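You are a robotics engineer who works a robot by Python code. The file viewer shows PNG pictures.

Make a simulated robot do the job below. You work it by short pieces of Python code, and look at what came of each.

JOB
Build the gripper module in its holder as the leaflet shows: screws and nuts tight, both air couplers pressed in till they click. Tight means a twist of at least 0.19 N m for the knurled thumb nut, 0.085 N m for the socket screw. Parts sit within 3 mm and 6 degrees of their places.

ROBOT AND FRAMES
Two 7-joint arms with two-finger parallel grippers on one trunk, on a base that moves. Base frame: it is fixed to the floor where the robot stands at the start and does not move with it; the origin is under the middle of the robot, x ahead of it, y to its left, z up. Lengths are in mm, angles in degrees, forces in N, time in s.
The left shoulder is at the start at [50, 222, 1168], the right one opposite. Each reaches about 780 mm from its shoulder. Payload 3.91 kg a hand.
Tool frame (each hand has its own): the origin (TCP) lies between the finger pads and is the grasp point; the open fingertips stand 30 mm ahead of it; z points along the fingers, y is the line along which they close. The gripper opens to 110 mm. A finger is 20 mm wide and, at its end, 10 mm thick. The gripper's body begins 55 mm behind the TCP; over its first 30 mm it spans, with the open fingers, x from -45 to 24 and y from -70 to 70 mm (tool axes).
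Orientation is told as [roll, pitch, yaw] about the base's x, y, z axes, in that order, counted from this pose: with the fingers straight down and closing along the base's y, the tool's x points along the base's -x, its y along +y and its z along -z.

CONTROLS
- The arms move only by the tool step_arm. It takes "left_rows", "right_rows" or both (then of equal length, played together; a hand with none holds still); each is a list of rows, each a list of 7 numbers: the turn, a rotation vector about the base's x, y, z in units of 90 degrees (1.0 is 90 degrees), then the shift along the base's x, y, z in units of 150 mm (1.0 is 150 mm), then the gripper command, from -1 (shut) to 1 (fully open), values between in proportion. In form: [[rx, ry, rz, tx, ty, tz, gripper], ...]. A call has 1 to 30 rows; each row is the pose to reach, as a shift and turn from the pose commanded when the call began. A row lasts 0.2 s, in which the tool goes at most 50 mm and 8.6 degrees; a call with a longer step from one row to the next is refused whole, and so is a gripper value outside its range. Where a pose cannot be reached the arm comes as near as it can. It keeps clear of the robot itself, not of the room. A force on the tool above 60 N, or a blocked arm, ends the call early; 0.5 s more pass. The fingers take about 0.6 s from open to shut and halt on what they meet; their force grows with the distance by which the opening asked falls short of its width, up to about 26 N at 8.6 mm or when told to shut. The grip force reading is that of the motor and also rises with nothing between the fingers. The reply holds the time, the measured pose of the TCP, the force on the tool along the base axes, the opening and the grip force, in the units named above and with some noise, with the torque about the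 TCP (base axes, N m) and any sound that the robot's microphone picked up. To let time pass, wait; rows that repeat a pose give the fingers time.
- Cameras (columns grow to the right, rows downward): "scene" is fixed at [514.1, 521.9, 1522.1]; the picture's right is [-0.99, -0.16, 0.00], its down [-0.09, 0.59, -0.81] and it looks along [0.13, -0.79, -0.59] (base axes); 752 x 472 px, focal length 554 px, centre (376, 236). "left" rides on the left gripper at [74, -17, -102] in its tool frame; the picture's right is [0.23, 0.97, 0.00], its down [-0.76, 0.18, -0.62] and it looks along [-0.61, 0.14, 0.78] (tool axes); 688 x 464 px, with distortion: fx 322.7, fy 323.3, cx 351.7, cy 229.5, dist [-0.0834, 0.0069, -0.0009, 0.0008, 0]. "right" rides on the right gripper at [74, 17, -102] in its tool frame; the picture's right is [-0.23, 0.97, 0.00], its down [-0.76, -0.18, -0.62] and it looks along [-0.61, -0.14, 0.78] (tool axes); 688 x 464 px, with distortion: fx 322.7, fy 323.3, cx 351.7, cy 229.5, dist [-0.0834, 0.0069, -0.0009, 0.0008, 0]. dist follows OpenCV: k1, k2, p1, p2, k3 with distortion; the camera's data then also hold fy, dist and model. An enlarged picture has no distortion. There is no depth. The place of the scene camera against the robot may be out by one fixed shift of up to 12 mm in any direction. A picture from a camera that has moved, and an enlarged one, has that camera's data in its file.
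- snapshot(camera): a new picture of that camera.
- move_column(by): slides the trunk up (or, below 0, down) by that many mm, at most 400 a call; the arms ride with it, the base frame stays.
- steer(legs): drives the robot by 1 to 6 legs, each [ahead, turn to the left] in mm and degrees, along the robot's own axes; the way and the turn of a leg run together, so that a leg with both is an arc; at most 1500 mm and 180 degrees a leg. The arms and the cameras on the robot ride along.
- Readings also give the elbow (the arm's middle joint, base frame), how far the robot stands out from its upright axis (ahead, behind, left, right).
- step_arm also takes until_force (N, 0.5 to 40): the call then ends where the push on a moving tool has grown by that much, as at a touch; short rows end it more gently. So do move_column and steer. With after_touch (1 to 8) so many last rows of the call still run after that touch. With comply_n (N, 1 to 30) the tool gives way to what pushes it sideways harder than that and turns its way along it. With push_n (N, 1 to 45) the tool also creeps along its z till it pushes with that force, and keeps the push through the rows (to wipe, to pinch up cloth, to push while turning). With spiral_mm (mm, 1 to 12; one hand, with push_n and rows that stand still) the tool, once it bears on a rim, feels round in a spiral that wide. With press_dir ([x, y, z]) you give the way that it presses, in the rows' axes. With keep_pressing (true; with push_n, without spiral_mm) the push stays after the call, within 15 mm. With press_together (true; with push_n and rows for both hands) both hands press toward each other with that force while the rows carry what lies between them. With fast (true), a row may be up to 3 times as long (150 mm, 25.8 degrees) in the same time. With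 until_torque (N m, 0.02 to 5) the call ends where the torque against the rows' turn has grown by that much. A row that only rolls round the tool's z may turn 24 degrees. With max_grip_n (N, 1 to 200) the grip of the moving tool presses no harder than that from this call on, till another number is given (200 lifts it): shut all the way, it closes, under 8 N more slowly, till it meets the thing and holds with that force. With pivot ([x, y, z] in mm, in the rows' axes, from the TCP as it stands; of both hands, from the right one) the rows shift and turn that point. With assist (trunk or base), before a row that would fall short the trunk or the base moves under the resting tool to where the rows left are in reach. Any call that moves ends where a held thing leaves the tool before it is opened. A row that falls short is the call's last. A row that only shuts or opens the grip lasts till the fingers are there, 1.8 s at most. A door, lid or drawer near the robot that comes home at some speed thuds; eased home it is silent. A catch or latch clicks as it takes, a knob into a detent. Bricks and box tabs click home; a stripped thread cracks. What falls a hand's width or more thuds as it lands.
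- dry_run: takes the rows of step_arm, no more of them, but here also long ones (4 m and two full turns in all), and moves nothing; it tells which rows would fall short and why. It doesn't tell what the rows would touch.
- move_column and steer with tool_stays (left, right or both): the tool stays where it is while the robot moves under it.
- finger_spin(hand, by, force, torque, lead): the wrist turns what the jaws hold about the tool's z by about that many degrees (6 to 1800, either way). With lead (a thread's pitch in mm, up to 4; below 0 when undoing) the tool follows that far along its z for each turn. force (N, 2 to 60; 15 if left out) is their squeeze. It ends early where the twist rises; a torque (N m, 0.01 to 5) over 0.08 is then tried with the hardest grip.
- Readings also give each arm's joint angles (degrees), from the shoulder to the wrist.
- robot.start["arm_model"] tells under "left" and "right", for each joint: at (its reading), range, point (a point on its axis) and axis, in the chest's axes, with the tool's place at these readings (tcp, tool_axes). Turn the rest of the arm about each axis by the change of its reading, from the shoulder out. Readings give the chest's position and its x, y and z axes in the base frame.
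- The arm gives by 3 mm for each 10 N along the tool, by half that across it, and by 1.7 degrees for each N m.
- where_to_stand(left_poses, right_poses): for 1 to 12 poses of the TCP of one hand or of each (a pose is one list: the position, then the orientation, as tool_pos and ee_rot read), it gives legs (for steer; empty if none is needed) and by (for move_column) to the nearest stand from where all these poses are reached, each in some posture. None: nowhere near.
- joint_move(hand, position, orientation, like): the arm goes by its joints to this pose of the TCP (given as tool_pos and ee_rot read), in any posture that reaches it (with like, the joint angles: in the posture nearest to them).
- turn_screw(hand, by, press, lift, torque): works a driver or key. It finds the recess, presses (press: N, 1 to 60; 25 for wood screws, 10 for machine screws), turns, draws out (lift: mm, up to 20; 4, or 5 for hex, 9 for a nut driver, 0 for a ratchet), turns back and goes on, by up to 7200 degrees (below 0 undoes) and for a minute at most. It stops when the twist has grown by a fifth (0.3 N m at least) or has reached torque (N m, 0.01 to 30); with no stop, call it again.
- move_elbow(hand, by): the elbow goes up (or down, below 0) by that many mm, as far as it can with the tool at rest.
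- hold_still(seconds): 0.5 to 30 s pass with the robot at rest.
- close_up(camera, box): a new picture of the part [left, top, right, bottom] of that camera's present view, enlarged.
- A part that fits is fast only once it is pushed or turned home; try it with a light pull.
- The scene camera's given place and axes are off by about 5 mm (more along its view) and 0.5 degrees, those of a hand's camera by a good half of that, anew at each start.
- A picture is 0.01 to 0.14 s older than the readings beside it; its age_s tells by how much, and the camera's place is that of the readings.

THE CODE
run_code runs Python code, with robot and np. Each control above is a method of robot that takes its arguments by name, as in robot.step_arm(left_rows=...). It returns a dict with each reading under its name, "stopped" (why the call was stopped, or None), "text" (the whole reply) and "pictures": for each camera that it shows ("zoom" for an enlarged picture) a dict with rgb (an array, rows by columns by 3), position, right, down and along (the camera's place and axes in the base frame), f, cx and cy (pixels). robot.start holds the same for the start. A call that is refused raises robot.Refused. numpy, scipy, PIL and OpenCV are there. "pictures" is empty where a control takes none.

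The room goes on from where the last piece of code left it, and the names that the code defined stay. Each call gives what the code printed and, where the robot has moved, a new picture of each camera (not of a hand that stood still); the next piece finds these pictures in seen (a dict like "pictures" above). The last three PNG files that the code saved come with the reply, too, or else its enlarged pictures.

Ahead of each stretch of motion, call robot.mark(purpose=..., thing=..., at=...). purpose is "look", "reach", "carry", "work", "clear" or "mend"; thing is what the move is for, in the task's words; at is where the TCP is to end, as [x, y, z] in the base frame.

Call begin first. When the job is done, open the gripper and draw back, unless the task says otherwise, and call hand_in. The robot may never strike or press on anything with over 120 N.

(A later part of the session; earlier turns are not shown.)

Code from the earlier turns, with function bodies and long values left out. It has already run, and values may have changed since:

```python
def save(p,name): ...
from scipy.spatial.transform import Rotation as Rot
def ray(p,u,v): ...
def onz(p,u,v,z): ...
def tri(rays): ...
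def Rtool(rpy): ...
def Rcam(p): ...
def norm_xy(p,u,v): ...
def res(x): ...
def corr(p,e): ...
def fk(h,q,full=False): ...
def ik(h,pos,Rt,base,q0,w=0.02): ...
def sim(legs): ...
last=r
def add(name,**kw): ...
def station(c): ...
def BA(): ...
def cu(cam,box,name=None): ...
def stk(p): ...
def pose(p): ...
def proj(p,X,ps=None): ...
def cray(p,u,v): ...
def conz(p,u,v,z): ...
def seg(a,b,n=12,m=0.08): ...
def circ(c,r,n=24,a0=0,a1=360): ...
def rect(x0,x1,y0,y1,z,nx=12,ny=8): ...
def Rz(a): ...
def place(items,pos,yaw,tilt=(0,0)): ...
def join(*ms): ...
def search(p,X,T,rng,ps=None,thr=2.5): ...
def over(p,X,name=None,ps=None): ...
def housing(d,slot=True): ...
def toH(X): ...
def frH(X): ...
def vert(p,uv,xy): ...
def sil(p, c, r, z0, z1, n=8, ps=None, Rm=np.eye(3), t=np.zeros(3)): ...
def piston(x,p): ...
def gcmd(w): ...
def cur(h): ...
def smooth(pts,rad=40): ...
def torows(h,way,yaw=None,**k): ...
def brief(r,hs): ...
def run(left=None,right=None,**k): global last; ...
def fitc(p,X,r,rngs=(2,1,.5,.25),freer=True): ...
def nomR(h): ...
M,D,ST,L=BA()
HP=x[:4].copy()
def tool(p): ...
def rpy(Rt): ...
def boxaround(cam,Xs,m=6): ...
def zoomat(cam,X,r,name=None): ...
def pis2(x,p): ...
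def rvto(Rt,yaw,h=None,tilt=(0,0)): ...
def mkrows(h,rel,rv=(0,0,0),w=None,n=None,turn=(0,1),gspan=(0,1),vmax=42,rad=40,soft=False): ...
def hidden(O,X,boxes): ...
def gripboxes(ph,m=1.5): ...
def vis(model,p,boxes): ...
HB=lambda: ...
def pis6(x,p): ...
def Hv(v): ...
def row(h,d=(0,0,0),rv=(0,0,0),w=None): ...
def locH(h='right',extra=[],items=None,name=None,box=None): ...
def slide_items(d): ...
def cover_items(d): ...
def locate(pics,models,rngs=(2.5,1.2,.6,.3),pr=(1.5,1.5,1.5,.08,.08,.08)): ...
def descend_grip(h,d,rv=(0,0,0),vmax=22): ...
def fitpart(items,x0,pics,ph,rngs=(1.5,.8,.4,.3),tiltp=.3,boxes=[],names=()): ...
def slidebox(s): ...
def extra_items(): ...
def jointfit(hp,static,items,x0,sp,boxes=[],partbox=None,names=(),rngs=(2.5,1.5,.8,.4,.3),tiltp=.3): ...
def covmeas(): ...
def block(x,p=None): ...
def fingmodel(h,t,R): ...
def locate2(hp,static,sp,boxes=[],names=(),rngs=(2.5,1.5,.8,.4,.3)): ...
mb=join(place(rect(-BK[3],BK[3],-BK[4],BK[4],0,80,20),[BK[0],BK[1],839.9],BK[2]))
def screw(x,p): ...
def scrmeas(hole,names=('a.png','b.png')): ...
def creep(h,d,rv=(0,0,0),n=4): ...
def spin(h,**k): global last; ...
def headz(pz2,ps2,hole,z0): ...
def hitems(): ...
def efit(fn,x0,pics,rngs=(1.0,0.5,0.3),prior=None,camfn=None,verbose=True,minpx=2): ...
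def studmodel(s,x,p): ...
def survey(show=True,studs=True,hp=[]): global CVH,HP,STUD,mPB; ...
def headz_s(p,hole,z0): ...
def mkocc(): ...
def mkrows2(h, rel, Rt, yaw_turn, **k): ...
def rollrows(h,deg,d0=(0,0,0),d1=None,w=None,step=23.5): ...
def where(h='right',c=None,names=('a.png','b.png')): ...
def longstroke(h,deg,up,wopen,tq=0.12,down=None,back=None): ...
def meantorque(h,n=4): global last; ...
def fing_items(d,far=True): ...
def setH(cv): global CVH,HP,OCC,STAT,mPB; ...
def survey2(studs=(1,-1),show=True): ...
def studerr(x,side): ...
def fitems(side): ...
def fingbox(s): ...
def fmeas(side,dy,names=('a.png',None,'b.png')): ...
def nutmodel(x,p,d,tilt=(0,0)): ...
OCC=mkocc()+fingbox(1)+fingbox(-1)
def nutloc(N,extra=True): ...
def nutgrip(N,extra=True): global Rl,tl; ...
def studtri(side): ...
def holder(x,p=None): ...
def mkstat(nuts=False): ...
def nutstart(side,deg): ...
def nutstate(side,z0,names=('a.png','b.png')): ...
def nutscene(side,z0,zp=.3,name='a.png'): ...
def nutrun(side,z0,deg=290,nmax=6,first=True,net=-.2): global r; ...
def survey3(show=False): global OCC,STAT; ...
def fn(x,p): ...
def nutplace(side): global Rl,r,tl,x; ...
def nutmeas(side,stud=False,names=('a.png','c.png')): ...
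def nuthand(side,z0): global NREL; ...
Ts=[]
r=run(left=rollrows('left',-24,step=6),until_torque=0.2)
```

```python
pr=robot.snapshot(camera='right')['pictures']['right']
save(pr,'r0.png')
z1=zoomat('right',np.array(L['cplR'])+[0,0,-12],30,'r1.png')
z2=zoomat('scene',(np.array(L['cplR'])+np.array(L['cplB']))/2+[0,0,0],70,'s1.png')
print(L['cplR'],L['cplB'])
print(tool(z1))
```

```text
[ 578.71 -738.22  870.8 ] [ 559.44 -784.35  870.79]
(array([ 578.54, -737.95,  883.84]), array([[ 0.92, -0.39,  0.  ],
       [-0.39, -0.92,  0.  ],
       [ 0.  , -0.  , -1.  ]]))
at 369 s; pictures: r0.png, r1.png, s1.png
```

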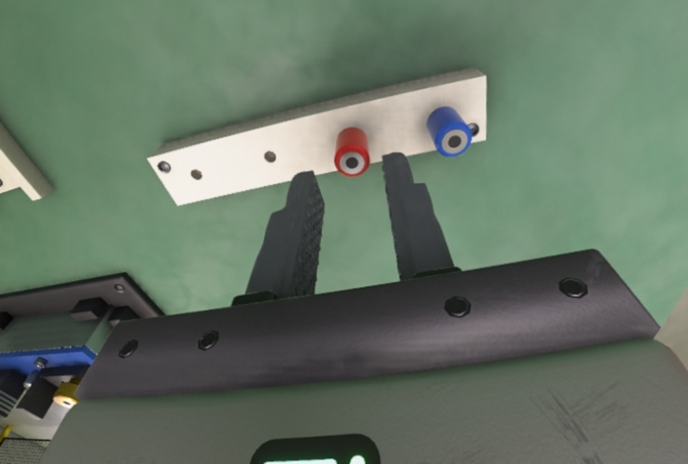

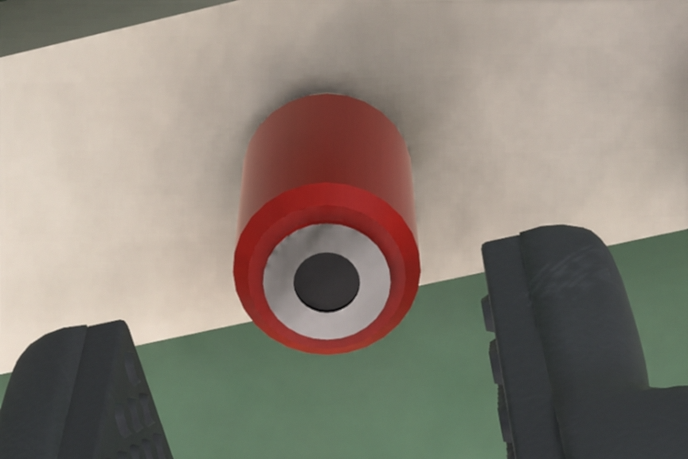

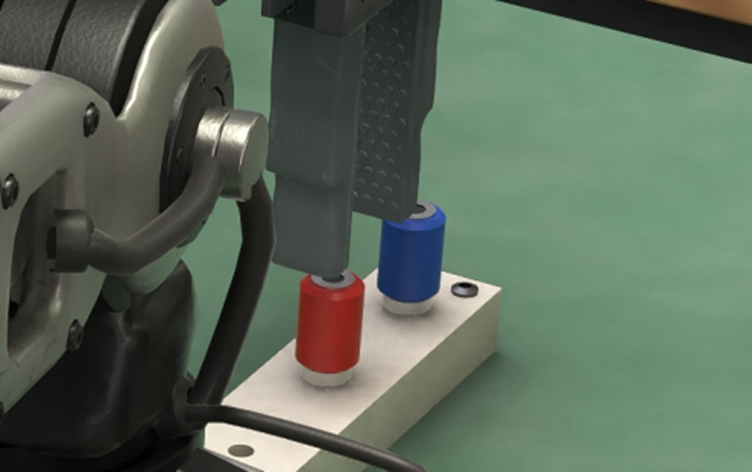

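```python
cR=np.array(L['cplR']);cB=np.array(L['cplB'])
stC=join(circ(cR,3.05,24),circ(cR,6,24),circ(cB,3.05,24),circ(cB,6,24),mb)
hp=[zoomat('right',cR+[0,0,-12],30),zoomat('right',cB+[0,0,-12],30)]
t0,R0t=tool(hp[0])
sp=[zoomat('scene',t0+[0,0,10],45)]
tr,Rr=locate2(hp,stC,sp,names=('a.png','b.png','c.png'))
print(cR-tr)
```

```text
loc n 173 inl 150 cam [-2.    1.13  0.84 -0.03 -0.11 -0.03] tip [ 576.81 -736.87  884.53] H [-355.02 -137.38   10.72] [ -0.24   0.23 157.13]
[  1.89  -1.34 -13.73]
at 369 s; pictures: a.png, b.png, c.png
```

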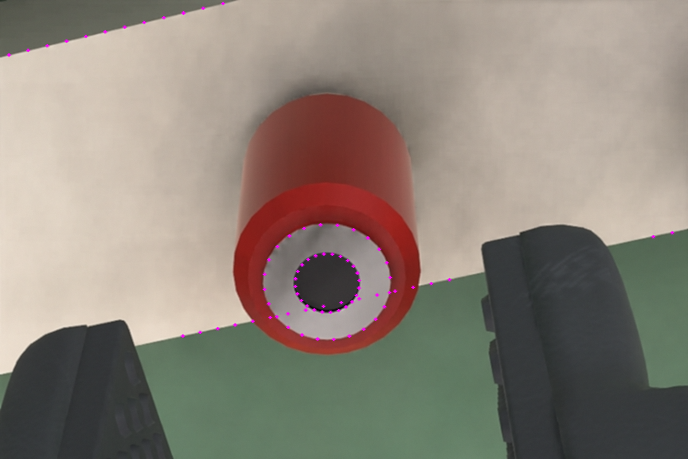

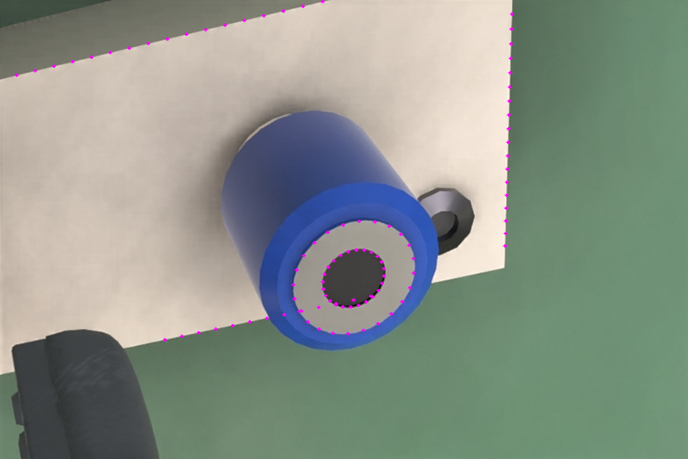

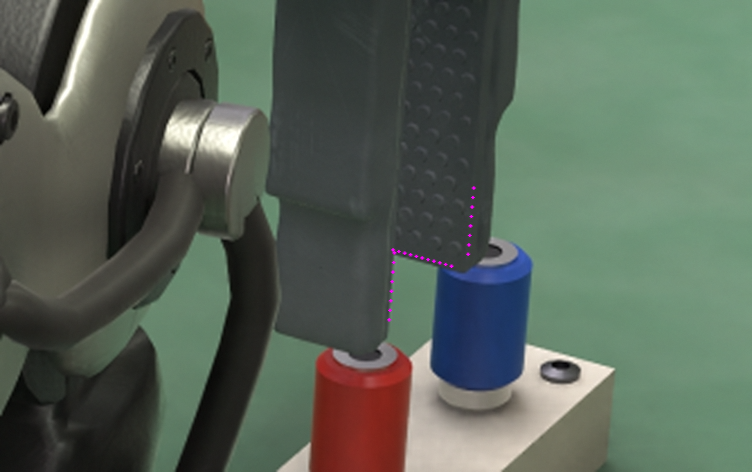

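```python
robot.mark(purpose="clear", thing="knurled thumb nut", at=[640,170,975])
p0=np.array(last['left_tool_pos'])
r=run(left=[row('left',w=33)])
tgt=np.array([640,170,975])-p0
rows=mkrows('left',[np.array([0,0,55.]),np.array([0,60,55.]),tgt],rv=(0,0,50),turn=(.2,1),rad=22,soft=True)
print(len(rows));print(np.round(np.array(rows)[:8,3:6]*150,1))
r=run(left=rows)
```

```text
left t 369.2 pos [612.2, -295.0, 934.0] rot [-0.1, 0.0, -30.5] F [-0.1, -0.3, -0.2] T [-0.01, 0.01, 0.0] w 32.5 gf 0.1 q [87.5, 18.9, -96.4, 105.2, -94.1, 83.6, -107.4]
   > left_mean force: [0.26, -0.05, 0.35]
   > right_mean force: [-0.13, 0.25, -0.09]
   > left joints allow a turn about the tool's z of: [60.0, -280.0]
16
[[  0.    0.    4.1]
 [  0.    0.   14.2]
 [  0.    0.1  34.5]
 [  0.   18.2  54.8]
 [  0.3  58.7  54.8]
 [  2.7  99.2  53.6]
 [  5.5 139.6  52.2]
 [  8.2 180.   50.8]]
left t 372.9 pos [640.8, 173.4, 975.8] rot [-0.4, 0.4, 19.7] F [0.4, 0.0, -0.5] T [0.01, 0.01, -0.03] w 32.5 gf 0.0 q [91.1, 106.8, -91.9, 118.6, -90.2, 89.3, -132.1]
   > left joints allow a turn about the tool's z of: [40.0, -300.0]
at 373 s; pictures: scene, left
```

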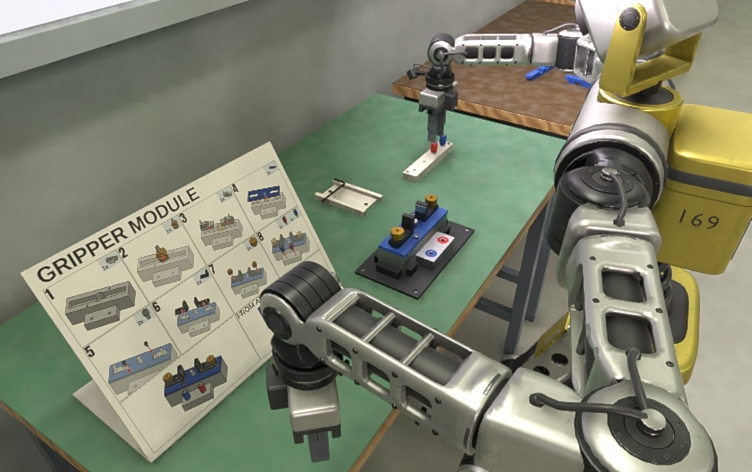

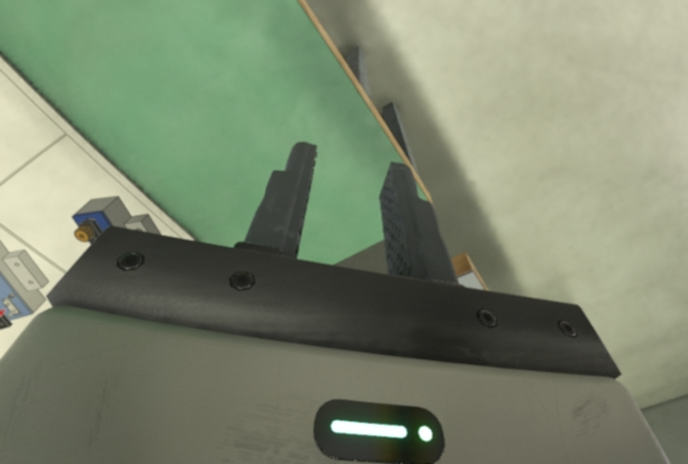

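```python
print(HP)
survey3(show=False)
print(HP)
z=zoomat('scene',frH([0,15,5]),95,'a.png')
hp=[zoomat('right',cR+[0,0,-12],30),zoomat('right',cB+[0,0,-12],30)]
t0,R0t=tool(hp[0])
sp=[zoomat('scene',t0+[0,0,10],45)]
tr,Rr=locate2(hp,stC,sp,names=('b.png',None,None))
print(cR-tr)
z=cu('scene',[255,195,325,275],'c.png')
```

```text
[ 586.3  -356.32  873.81   67.42]
fit n 218 inl 183
housing shift [0.6  0.61 0.  ] 0.07982838572752371
[ 586.22 -356.4   873.81   67.34]
loc n 186 inl 158 cam [-1.35  0.69  0.93 -0.09 -0.16 -0.08] tip [ 576.77 -736.87  884.44] H [-354.76 -137.83   10.63] [ -0.2    0.2  157.12]
[  1.94  -1.35 -13.64]
at 373 s; pictures: a.png, b.png, c.png
```

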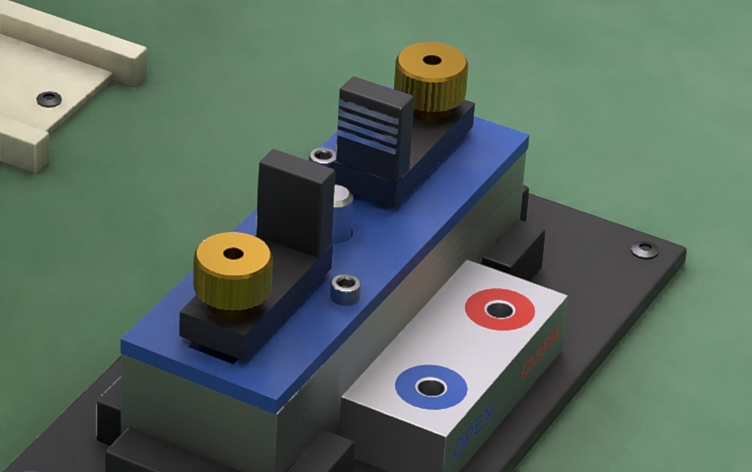

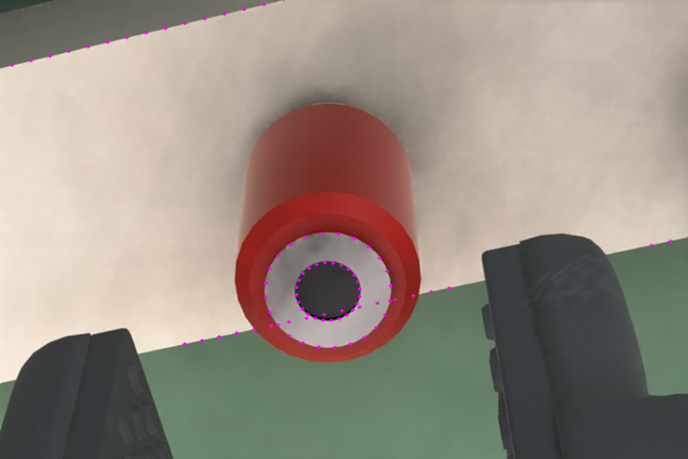

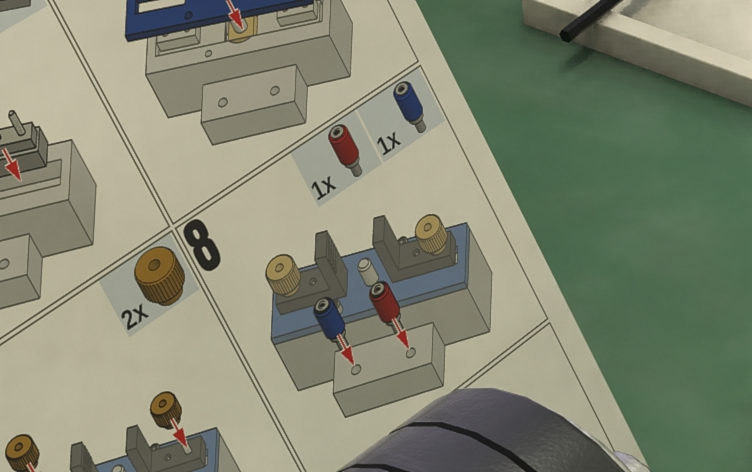

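```python
d=(cR-tr)*[.8,.8,1]+[0,0,-19]
robot.mark(purpose="reach", thing="red air coupler", at=[float(v) for v in np.array(last['right_tool_pos'])+d])
r=descend_grip('right',d,rv=rvto(Rr,157.2))
hp=[zoomat('right',cR+[0,0,-12],30),zoomat('right',cB+[0,0,-12],30)]
t0,R0t=tool(hp[0])
sp=[zoomat('scene',t0+[0,0,10],45)]
tr,Rr=locate2(hp,stC,sp,names=('a.png',None,'c.png'))
print(cR-tr)
```

```text
right t 374.4 pos [577.5, -738.1, 881.4] rot [0.2, -0.6, 157.1] F [-0.2, -0.6, 0.3] T [-0.04, 0.01, 0.01] w 16.6 gf 26.4 q [65.3, 63.4, -73.6, 80.3, -99.6, 82.9, 22.3]
   > left_mean force: [-0.25, -0.05, -0.08]
   > right_mean force: [-0.04, 0.06, 0.0]
   > right joints allow a turn about the tool's z of: [150.0, -190.0]
loc n 152 inl 118 cam [-1.15  0.48  1.6  -0.08 -0.07  0.09] tip [ 578.14 -738.42  852.71] H [-355.66 -139.7   -21.09] [  0.02  -0.32 157.16]
[ 0.57  0.21 18.08]
at 374 s; pictures: scene, right, a.png, c.png
```

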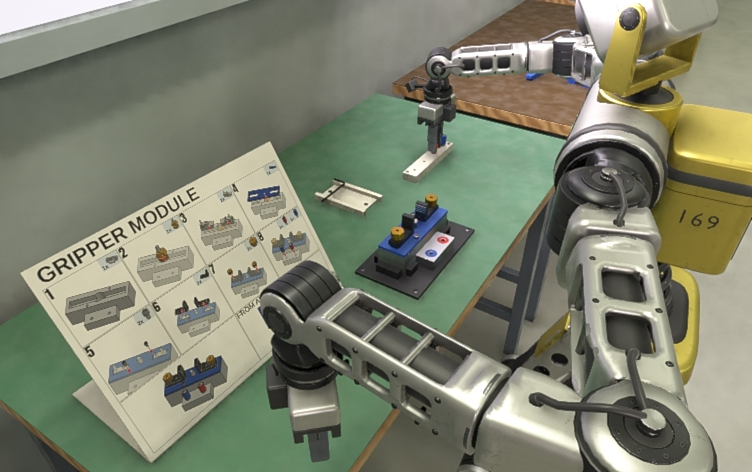

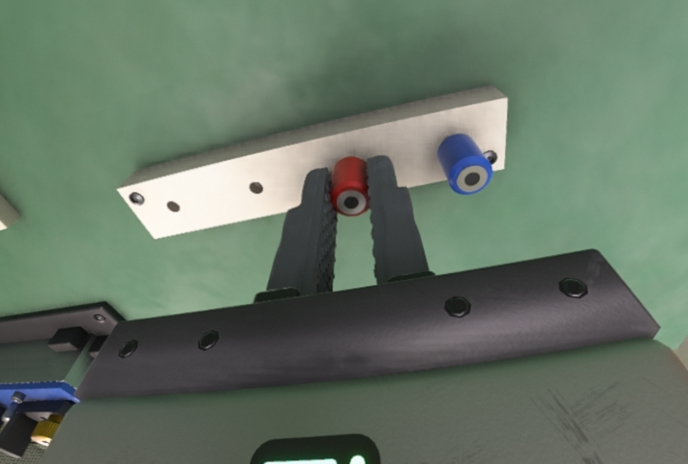

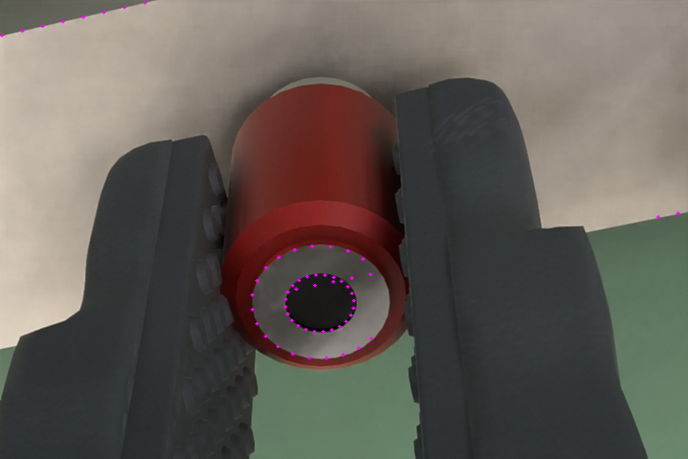

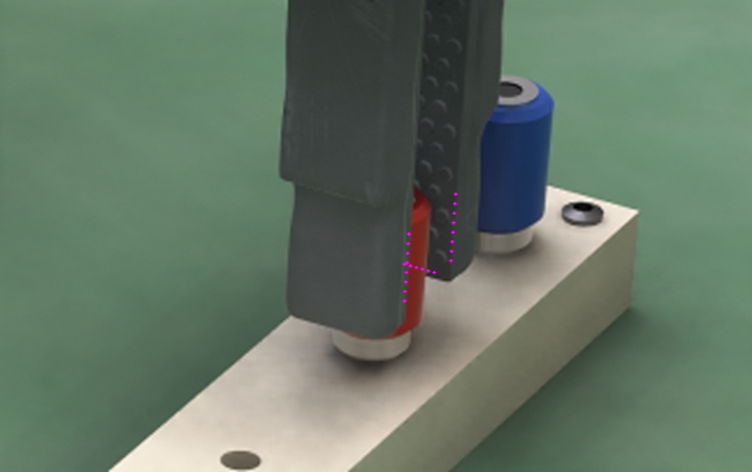

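```python
PR=frH([-25,51.9,-21.8]);PBl=frH([25,51.9,-21.8])
top_t=PR+[0,0,47+13]
dd=top_t-cR
w1=np.array([0,0,52.]);w2=frH([-150,62,0])-cR;w2[2]=55;
rows=mkrows2('right',[w1,w2,dd],Rr,0,rad=22,soft=True,vmax=40)
print(dd,len(rows))
for r_ in rows: print(np.round(toH(cR+np.array(r_[3:6])*150),1))
print(robot.dry_run(right_rows=rows+[rows[-1][:5]+[rows[-1][5]-35/150,-1]])['text'])
```

```text
[-50.01 378.74  41.21] 15
[-355.3 -140.1    0.9]
[-355.3 -140.1   10.7]
[-355.1 -140.    30.2]
[-341.9 -127.    49. ]
[-314.   -99.6   49.6]
[-286.2  -72.1   50. ]
[-258.3  -44.7   50.4]
[-230.5  -17.3   50.8]
[-202.7   10.1   51.2]
[-174.8   37.6   51.6]
[-143.1   59.3   51. ]
[-104.4   58.3   47. ]
[-65.7  55.2  42.7]
[-38.6  53.   39.7]
[-25.   51.9  38.2]
every row is in reach
at 374 s; pictures: scene
```

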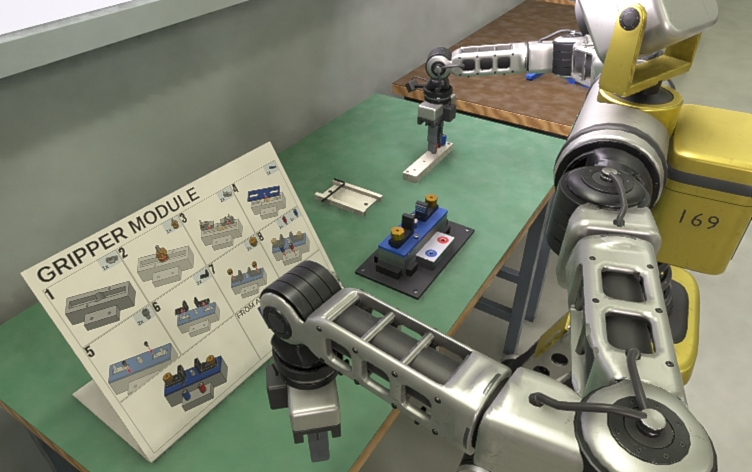

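```python
pre=[row('right',(0,0,z)) for z in (2,7,14,24,38)]
rows2=pre+rows[3:]
robot.mark(purpose="carry", thing="red air coupler", at=[float(v) for v in np.array(last['right_tool_pos'])+dd])
r=run(right=rows2)
h1=zoomat('right',PR+[0,0,20],45,'a.png')
s1=zoomat('scene',PR+[0,0,25],42,'b.png')
```

```text
right t 378.3 pos [527.3, -359.4, 922.6] rot [0.0, 0.4, 157.1] F [-0.7, -0.6, -0.4] T [-0.04, -0.02, -0.02] w 16.6 gf 26.0 q [67.0, 30.6, -80.0, 124.7, -107.7, 99.3, 97.3]
   > right joints allow a turn about the tool's z of: [80.0, -270.0]
at 378 s; pictures: scene, right, a.png, b.png
```

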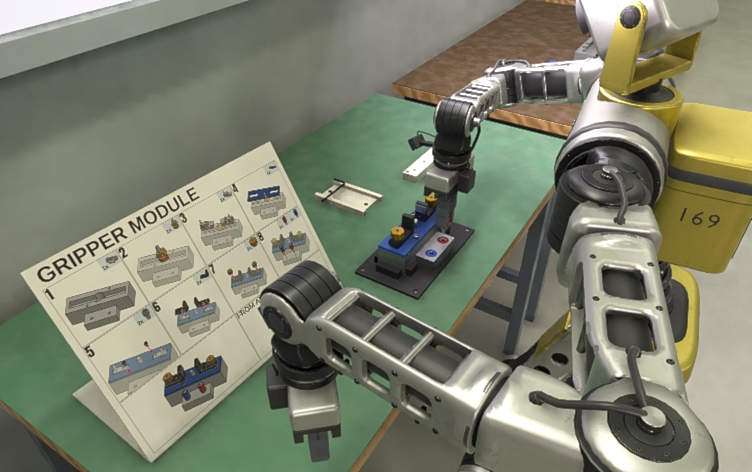

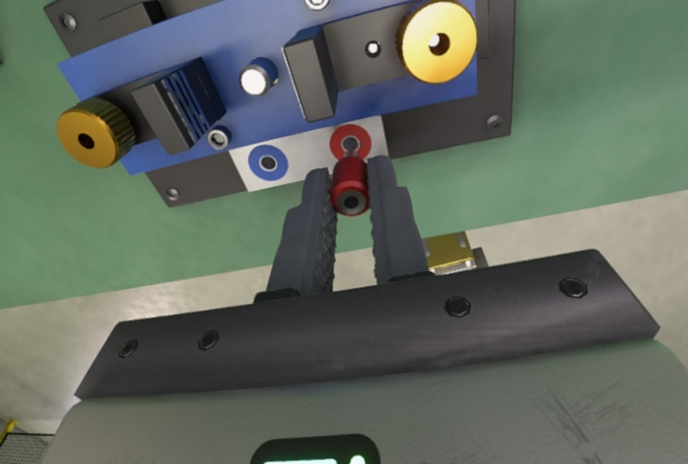

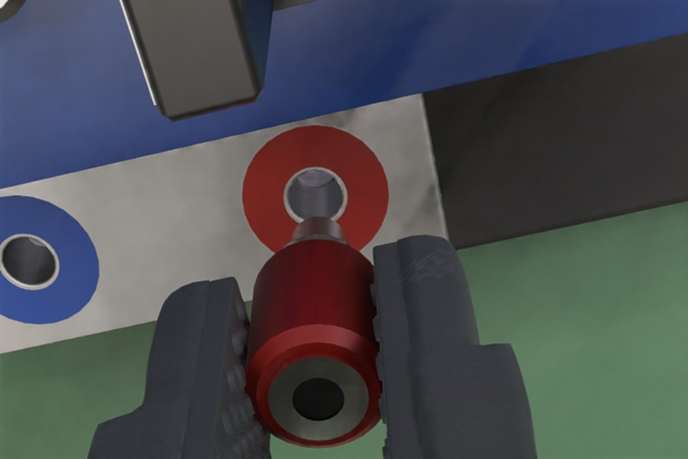

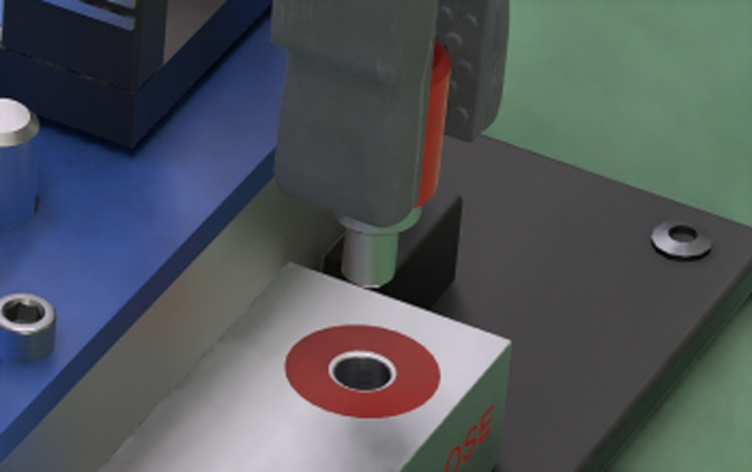

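```python
STAT=mkstat()
NB=[(frH([u,0,0]),Rz(HP[3]),np.array([-13,-13,15.]),np.array([13,13,39.])) for u in(-67,67)]
def cplmodel(x,p,rp=4.2,lp=43.5):
    Rm=Rot.from_rotvec(np.radians([x[3],x[4],0])).as_matrix();t=np.array(x[:3])
    sl,a=sil(p,(0,0),rp,-lp,-36 if p['cam']=='s' else -lp+3,8 if p['cam']=='s' else 3,Rm=Rm,t=t)
    it=sl+[circ((0,0,-lp),rp,12,a-75,a+75)]
    if p['cam']!='s': it+=[circ((0,0,0),3.05,24),circ((0,0,0),6,24)]
    return place(it,t,0,x[3:5])
def meas_cpl(port,names=('a.png','b.png','c.png'),free=False,rp=4.2,lp=43.5,dz=18.1):
    h0=zoomat('right',frH([0,45,-21.8]),50);t0,R0t=tool(h0)
    h1=zoomat('right',t0+[0,0,-5],32)
    sp=zoomat('scene',(t0+port)/2+[0,0,3],32)
    CB=[(t0,np.eye(3),np.array([-9,-9,-14.]),np.array([9,9,19.])),(t0,np.eye(3),np.array([-5,-5,-29.]),np.array([5,5,0.]))]
    t,R=locate2([h0,h1],STAT,[sp],boxes=OCC+NB+CB,names=(names[0],None,None))
    x0=np.r_[t+[0,0,dz],0,0]
    if free:
        fn=lambda x,p:cplmodel(x,p,x[5],x[6]);x=efit(fn,np.r_[x0,rp,lp],[h1,sp],rngs=(1.5,.8,.4,.3),prior=[3,3,1,1,1,1,3])
    else:
        fn=lambda x,p:cplmodel(x,p,rp,lp);x=efit(fn,x0,[h1,sp],rngs=(1.5,.8,.4,.3),prior=[3,3,1,1,1])
    for p,n in zip((h1,sp),names[1:]):
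        if n: over(p,np.vstack([fn(x,p)[0],circ(port,12.5,30)[0]]),n)
    Rm=Rot.from_rotvec(np.radians([x[3],x[4],0])).as_matrix();tip=x[:3]+Rm@[0,0,-(x[6] if free else lp)]
    print('cpl',x,'top-tip',x[:3]-t,'| port - plug end',port-tip);return x,tip,t,R
x,tip,tr,Rr=meas_cpl(PR,free=True)
```

```text
loc n 131 inl 98 cam [-2.24  0.54 -0.49 -0.12 -0.12 -0.06] tip [ 528.07 -360.05  893.59] H [-25.77  52.26  19.78] [ -0.01   0.42 157.15]
fit n 92 inl 86
cpl [ 529.04 -360.38  912.91   -0.06   -0.28    4.02   42.39] top-tip [ 0.97 -0.33 19.32] | port - plug end [ -0.55   0.94 -18.51]
at 378 s; pictures: a.png, b.png, c.png
```

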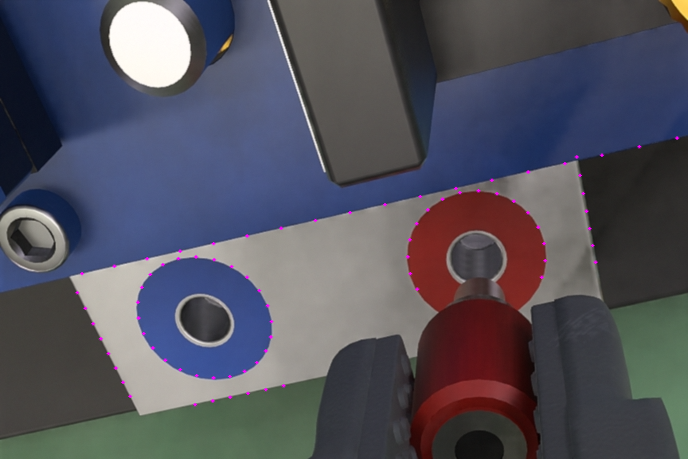

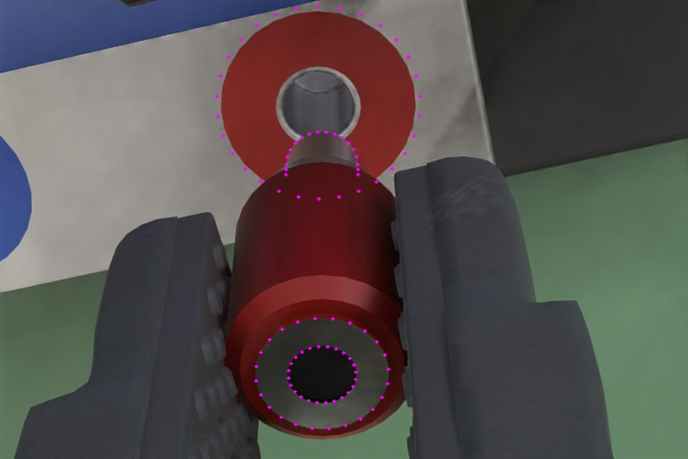

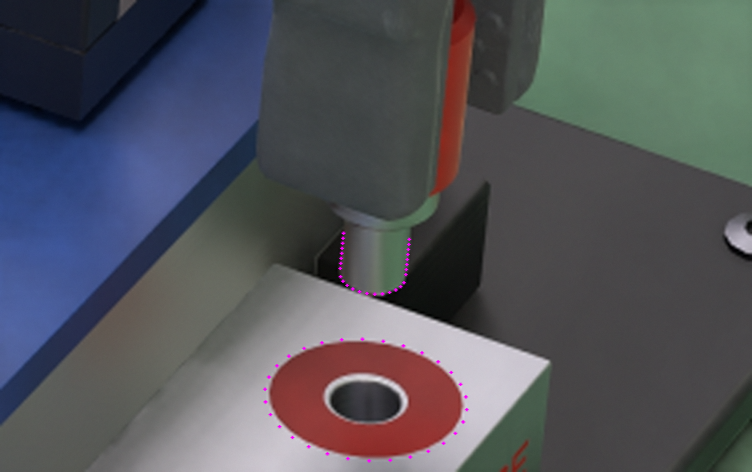

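```python
RP,LP=4.02,42.4
d=(PR-tip)*[.7,.7,1]+[0,0,3]
robot.mark(purpose="carry", thing="red air coupler", at=[float(v) for v in np.array(last['right_tool_pos'])+d])
r=run(right=creep('right',d,n=4))
x,tip,tr,Rr=meas_cpl(PR,rp=RP,lp=LP,dz=19.3)
```

```text
right t 379.6 pos [528.5, -359.6, 906.6] rot [-0.1, 0.3, 157.2] F [0.2, 0.5, -0.6] T [0.01, 0.01, -0.01] w 16.6 gf 25.9 q [65.4, 30.6, -81.6, 123.7, -110.3, 97.7, 96.6]
   > right joints allow a turn about the tool's z of: [80.0, -270.0]
loc n 104 inl 78 cam [-1.32 -0.66 -0.53 -0.16 -0.14 -0.03] tip [ 528.37 -358.87  877.19] H [-24.56  52.43   3.38] [ -0.1    0.33 157.14]
fit n 77 inl 63
cpl [ 529.21 -359.12  896.2    -1.11    1.31] top-tip [ 0.83 -0.25 19.02] | port - plug end [ 0.46  0.46 -1.81]
at 380 s; pictures: scene, right, a.png, b.png, c.png
```

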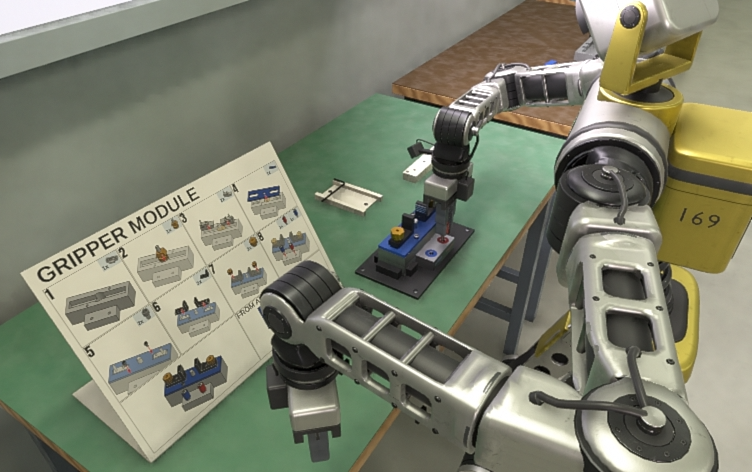

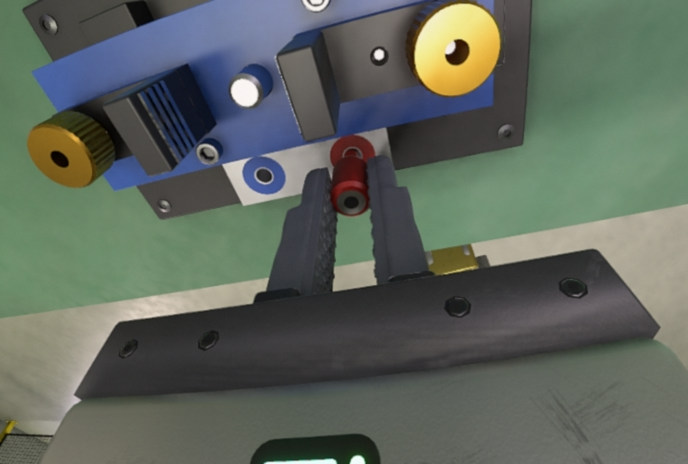

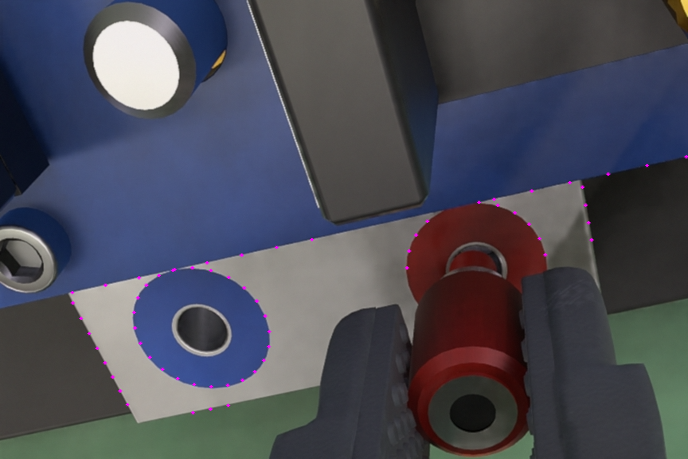

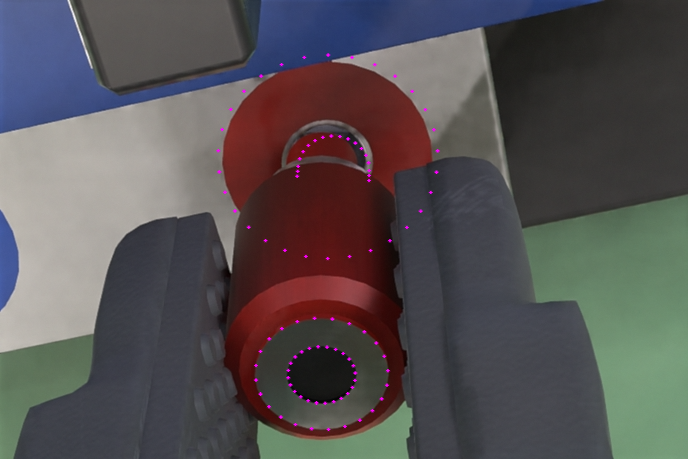

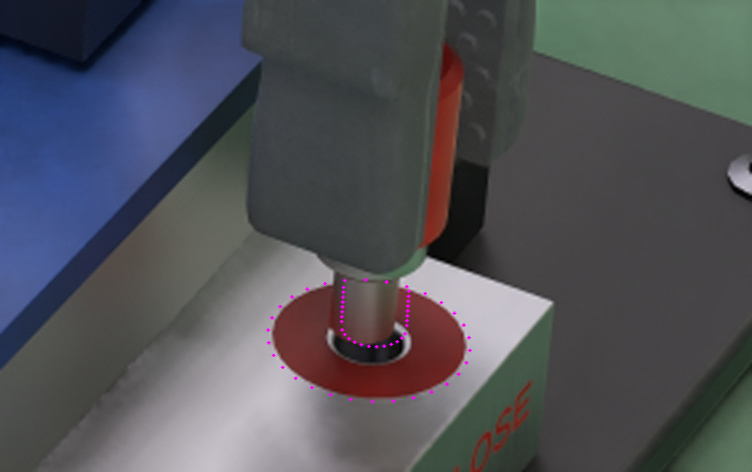

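```python
lat=np.array([-.6,-.25,0])
robot.mark(purpose="work", thing="red air coupler", at=[float(v) for v in np.array(last['right_tool_pos'])+lat+[0,0,-14]])
rows=[row('right',lat*f+[0,0,-z]) for f,z in((.7,.7),(1,2),(1,4.5),(1,7.5),(1,10.5),(1,13),(1,15))]
r=run(right=rows,until_force=7)
x,tip,tr,Rr=meas_cpl(PR,names=(None,'b.png','c.png'),rp=RP,lp=LP,dz=19.1)
print('top above port',x[2]-PR[2])
```

```text
right t 381.3 pos [527.4, -359.7, 893.1] rot [-0.1, -0.1, 157.0] F [0.3, 0.7, 3.3] T [0.03, 0.05, 0.01] w 16.6 gf 25.8 q [64.0, 30.9, -82.9, 123.0, -112.2, 96.3, 95.9]
   > right joints allow a turn about the tool's z of: [80.0, -270.0]
   > heard: snap
loc n 69 inl 50 cam [-1.32  1.54  0.93 -0.05 -0.02 -0.04] tip [ 527.66 -359.03  863.96] H [-24.98  53.03  -9.85] [ -0.04   0.15 157.14]
fit n 59 inl 46
cpl [ 528.2  -358.98  882.17    2.71    2.53] top-tip [ 0.54  0.04 18.21] | port - plug end [ 2.37 -2.5  12.16]
top above port 30.155539035716515
at 381 s; pictures: scene, right, b.png, c.png
```

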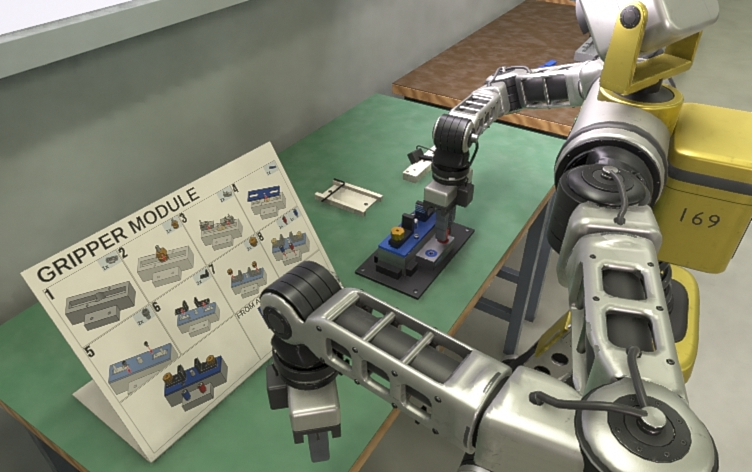

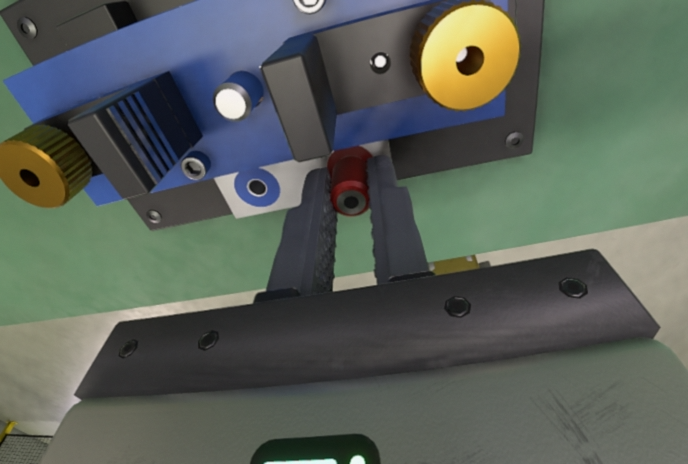

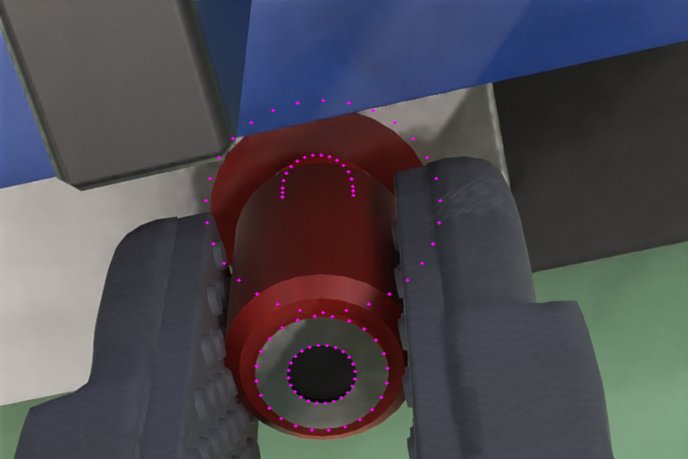

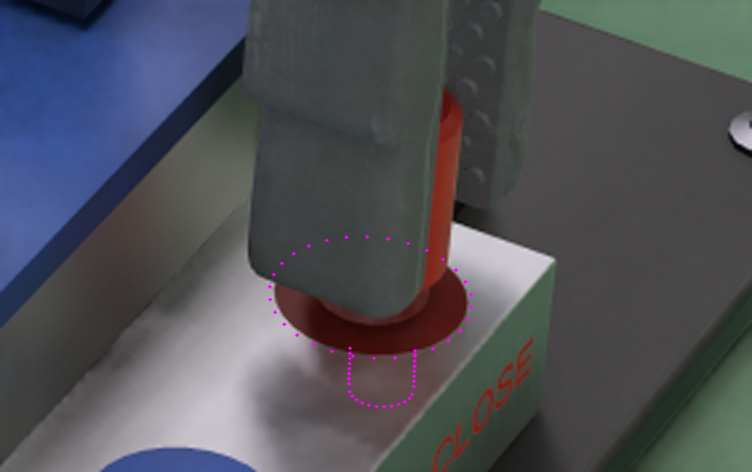

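```python
robot.mark(purpose="work", thing="red air coupler", at=[float(v) for v in np.array(last['right_tool_pos'])+[0,0,1]])
r=run(right=[row('right',(0,0,z)) for z in (-1.5,-3,-3)])
r=run(right=[row('right',(0,0,z)) for z in (2.5,5,6.2,6.2)])
s1=zoomat('scene',PR+[0,0,12],30,'c.png')
```

```text
right t 381.9 pos [527.3, -359.6, 893.1] rot [-0.1, 0.0, 157.0] F [1.2, 0.3, 10.5] T [0.01, 0.17, 0.01] w 16.6 gf 25.8 q [63.9, 30.9, -82.9, 123.0, -112.4, 96.3, 95.9]
   > right joints allow a turn about the tool's z of: [80.0, -270.0]
right t 382.8 pos [527.4, -359.6, 893.1] rot [0.0, 0.0, 157.0] F [1.9, -3.1, -5.3] T [0.05, 0.04, -0.03] w 16.6 gf 25.7 q [64.0, 30.7, -82.9, 123.1, -112.3, 96.5, 96.1]
   > right joints allow a turn about the tool's z of: [80.0, -270.0]
at 383 s; pictures: scene, c.png
```

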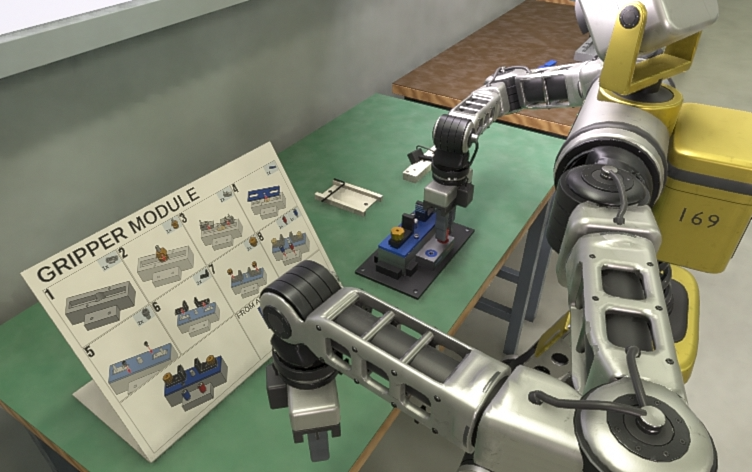

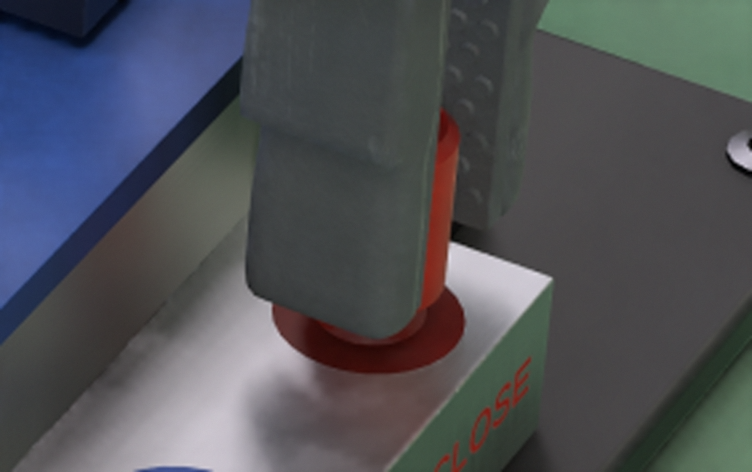

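```python
p0=np.array(last['right_tool_pos'])+[0,0,1.7]
robot.mark(purpose="clear", thing="red air coupler", at=[float(v) for v in p0])
r=run(right=[row('right',w=30)])
tgt=np.array([558.8,-784.0,913.])
dd=tgt-p0
w2=frH([-140,60,0])-PR;w2[2]=42
rows=mkrows2('right',[np.array([0,0,42.]),w2,dd*[1,1,0]+[0,0,36],dd],Rr,0,rad=16,soft=True,vmax=40)
for r_ in rows: print(np.round(toH(tr+[0,0,1.7]+np.array(r_[3:6])*150),1))
robot.mark(purpose="reach", thing="blue air coupler", at=[558.8,-784.0,881.])
r=run(right=rows)
stB=join(circ(cB,3.05,24),circ(cB,6,24),mb)
hp=[zoomat('right',cB+[0,0,-12],30),zoomat('right',(cR+cB)/2+[0,0,-25],60)]
t0,R0t=tool(hp[0])
sp=[zoomat('scene',t0+[0,0,0],45)]
tr,Rr=locate2(hp,stB,sp,names=('a.png','b.png','c.png'),rngs=(3.5,2.5,1.5,.8,.4,.3))
print(cB-tr)
```

```text
right t 383.8 pos [527.4, -359.5, 893.2] rot [-0.1, 0.0, 157.0] F [0.9, -0.1, 0.2] T [0.02, 0.01, 0.0] w 29.7 gf 0.2 q [64.0, 30.8, -82.9, 123.0, -112.3, 96.4, 96.0]
   > left_mean force: [-0.24, -0.05, 0.15]
   > right_mean force: [0.29, -0.12, 0.08]
   > right joints allow a turn about the tool's z of: [80.0, -270.0]
[-25.   53.   -4.2]
[-25.   53.    5.6]
[-26.1  53.1  25. ]
[-51.6  54.9  33.8]
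[-90.7  57.7  33.8]
[-129.8   60.1   33.8]
[-164.1   42.8   33.3]
[-195.3   19.2   32.6]
[-226.5   -4.5   31.9]
[-257.7  -28.1   31.2]
[-288.9  -51.8   30.5]
[-320.1  -75.4   29.8]
[-351.3  -99.1   29.1]
[-382.5 -122.7   28.3]
[-403.4 -138.6   23.4]
[-404.5 -139.4   10. ]
right t 387.4 pos [558.3, -782.3, 912.9] rot [-0.1, -0.2, 157.1] F [-1.0, -0.1, -0.4] T [0.0, 0.03, 0.0] w 29.7 gf 0.1 q [67.3, 67.4, -71.4, 76.7, -97.6, 85.7, 14.5]
   > right joints allow a turn about the tool's z of: [150.0, -180.0]
loc n 245 inl 222 cam [-2.65  0.85 -0.04 -0.11 -0.08 -0.01] tip [ 558.58 -782.8   883.19] H [-404.14 -138.74    9.38] [ -0.16   0.18 157.14]
[  0.86  -1.55 -12.4 ]
at 387 s; pictures: scene, right, a.png, b.png, c.png
```

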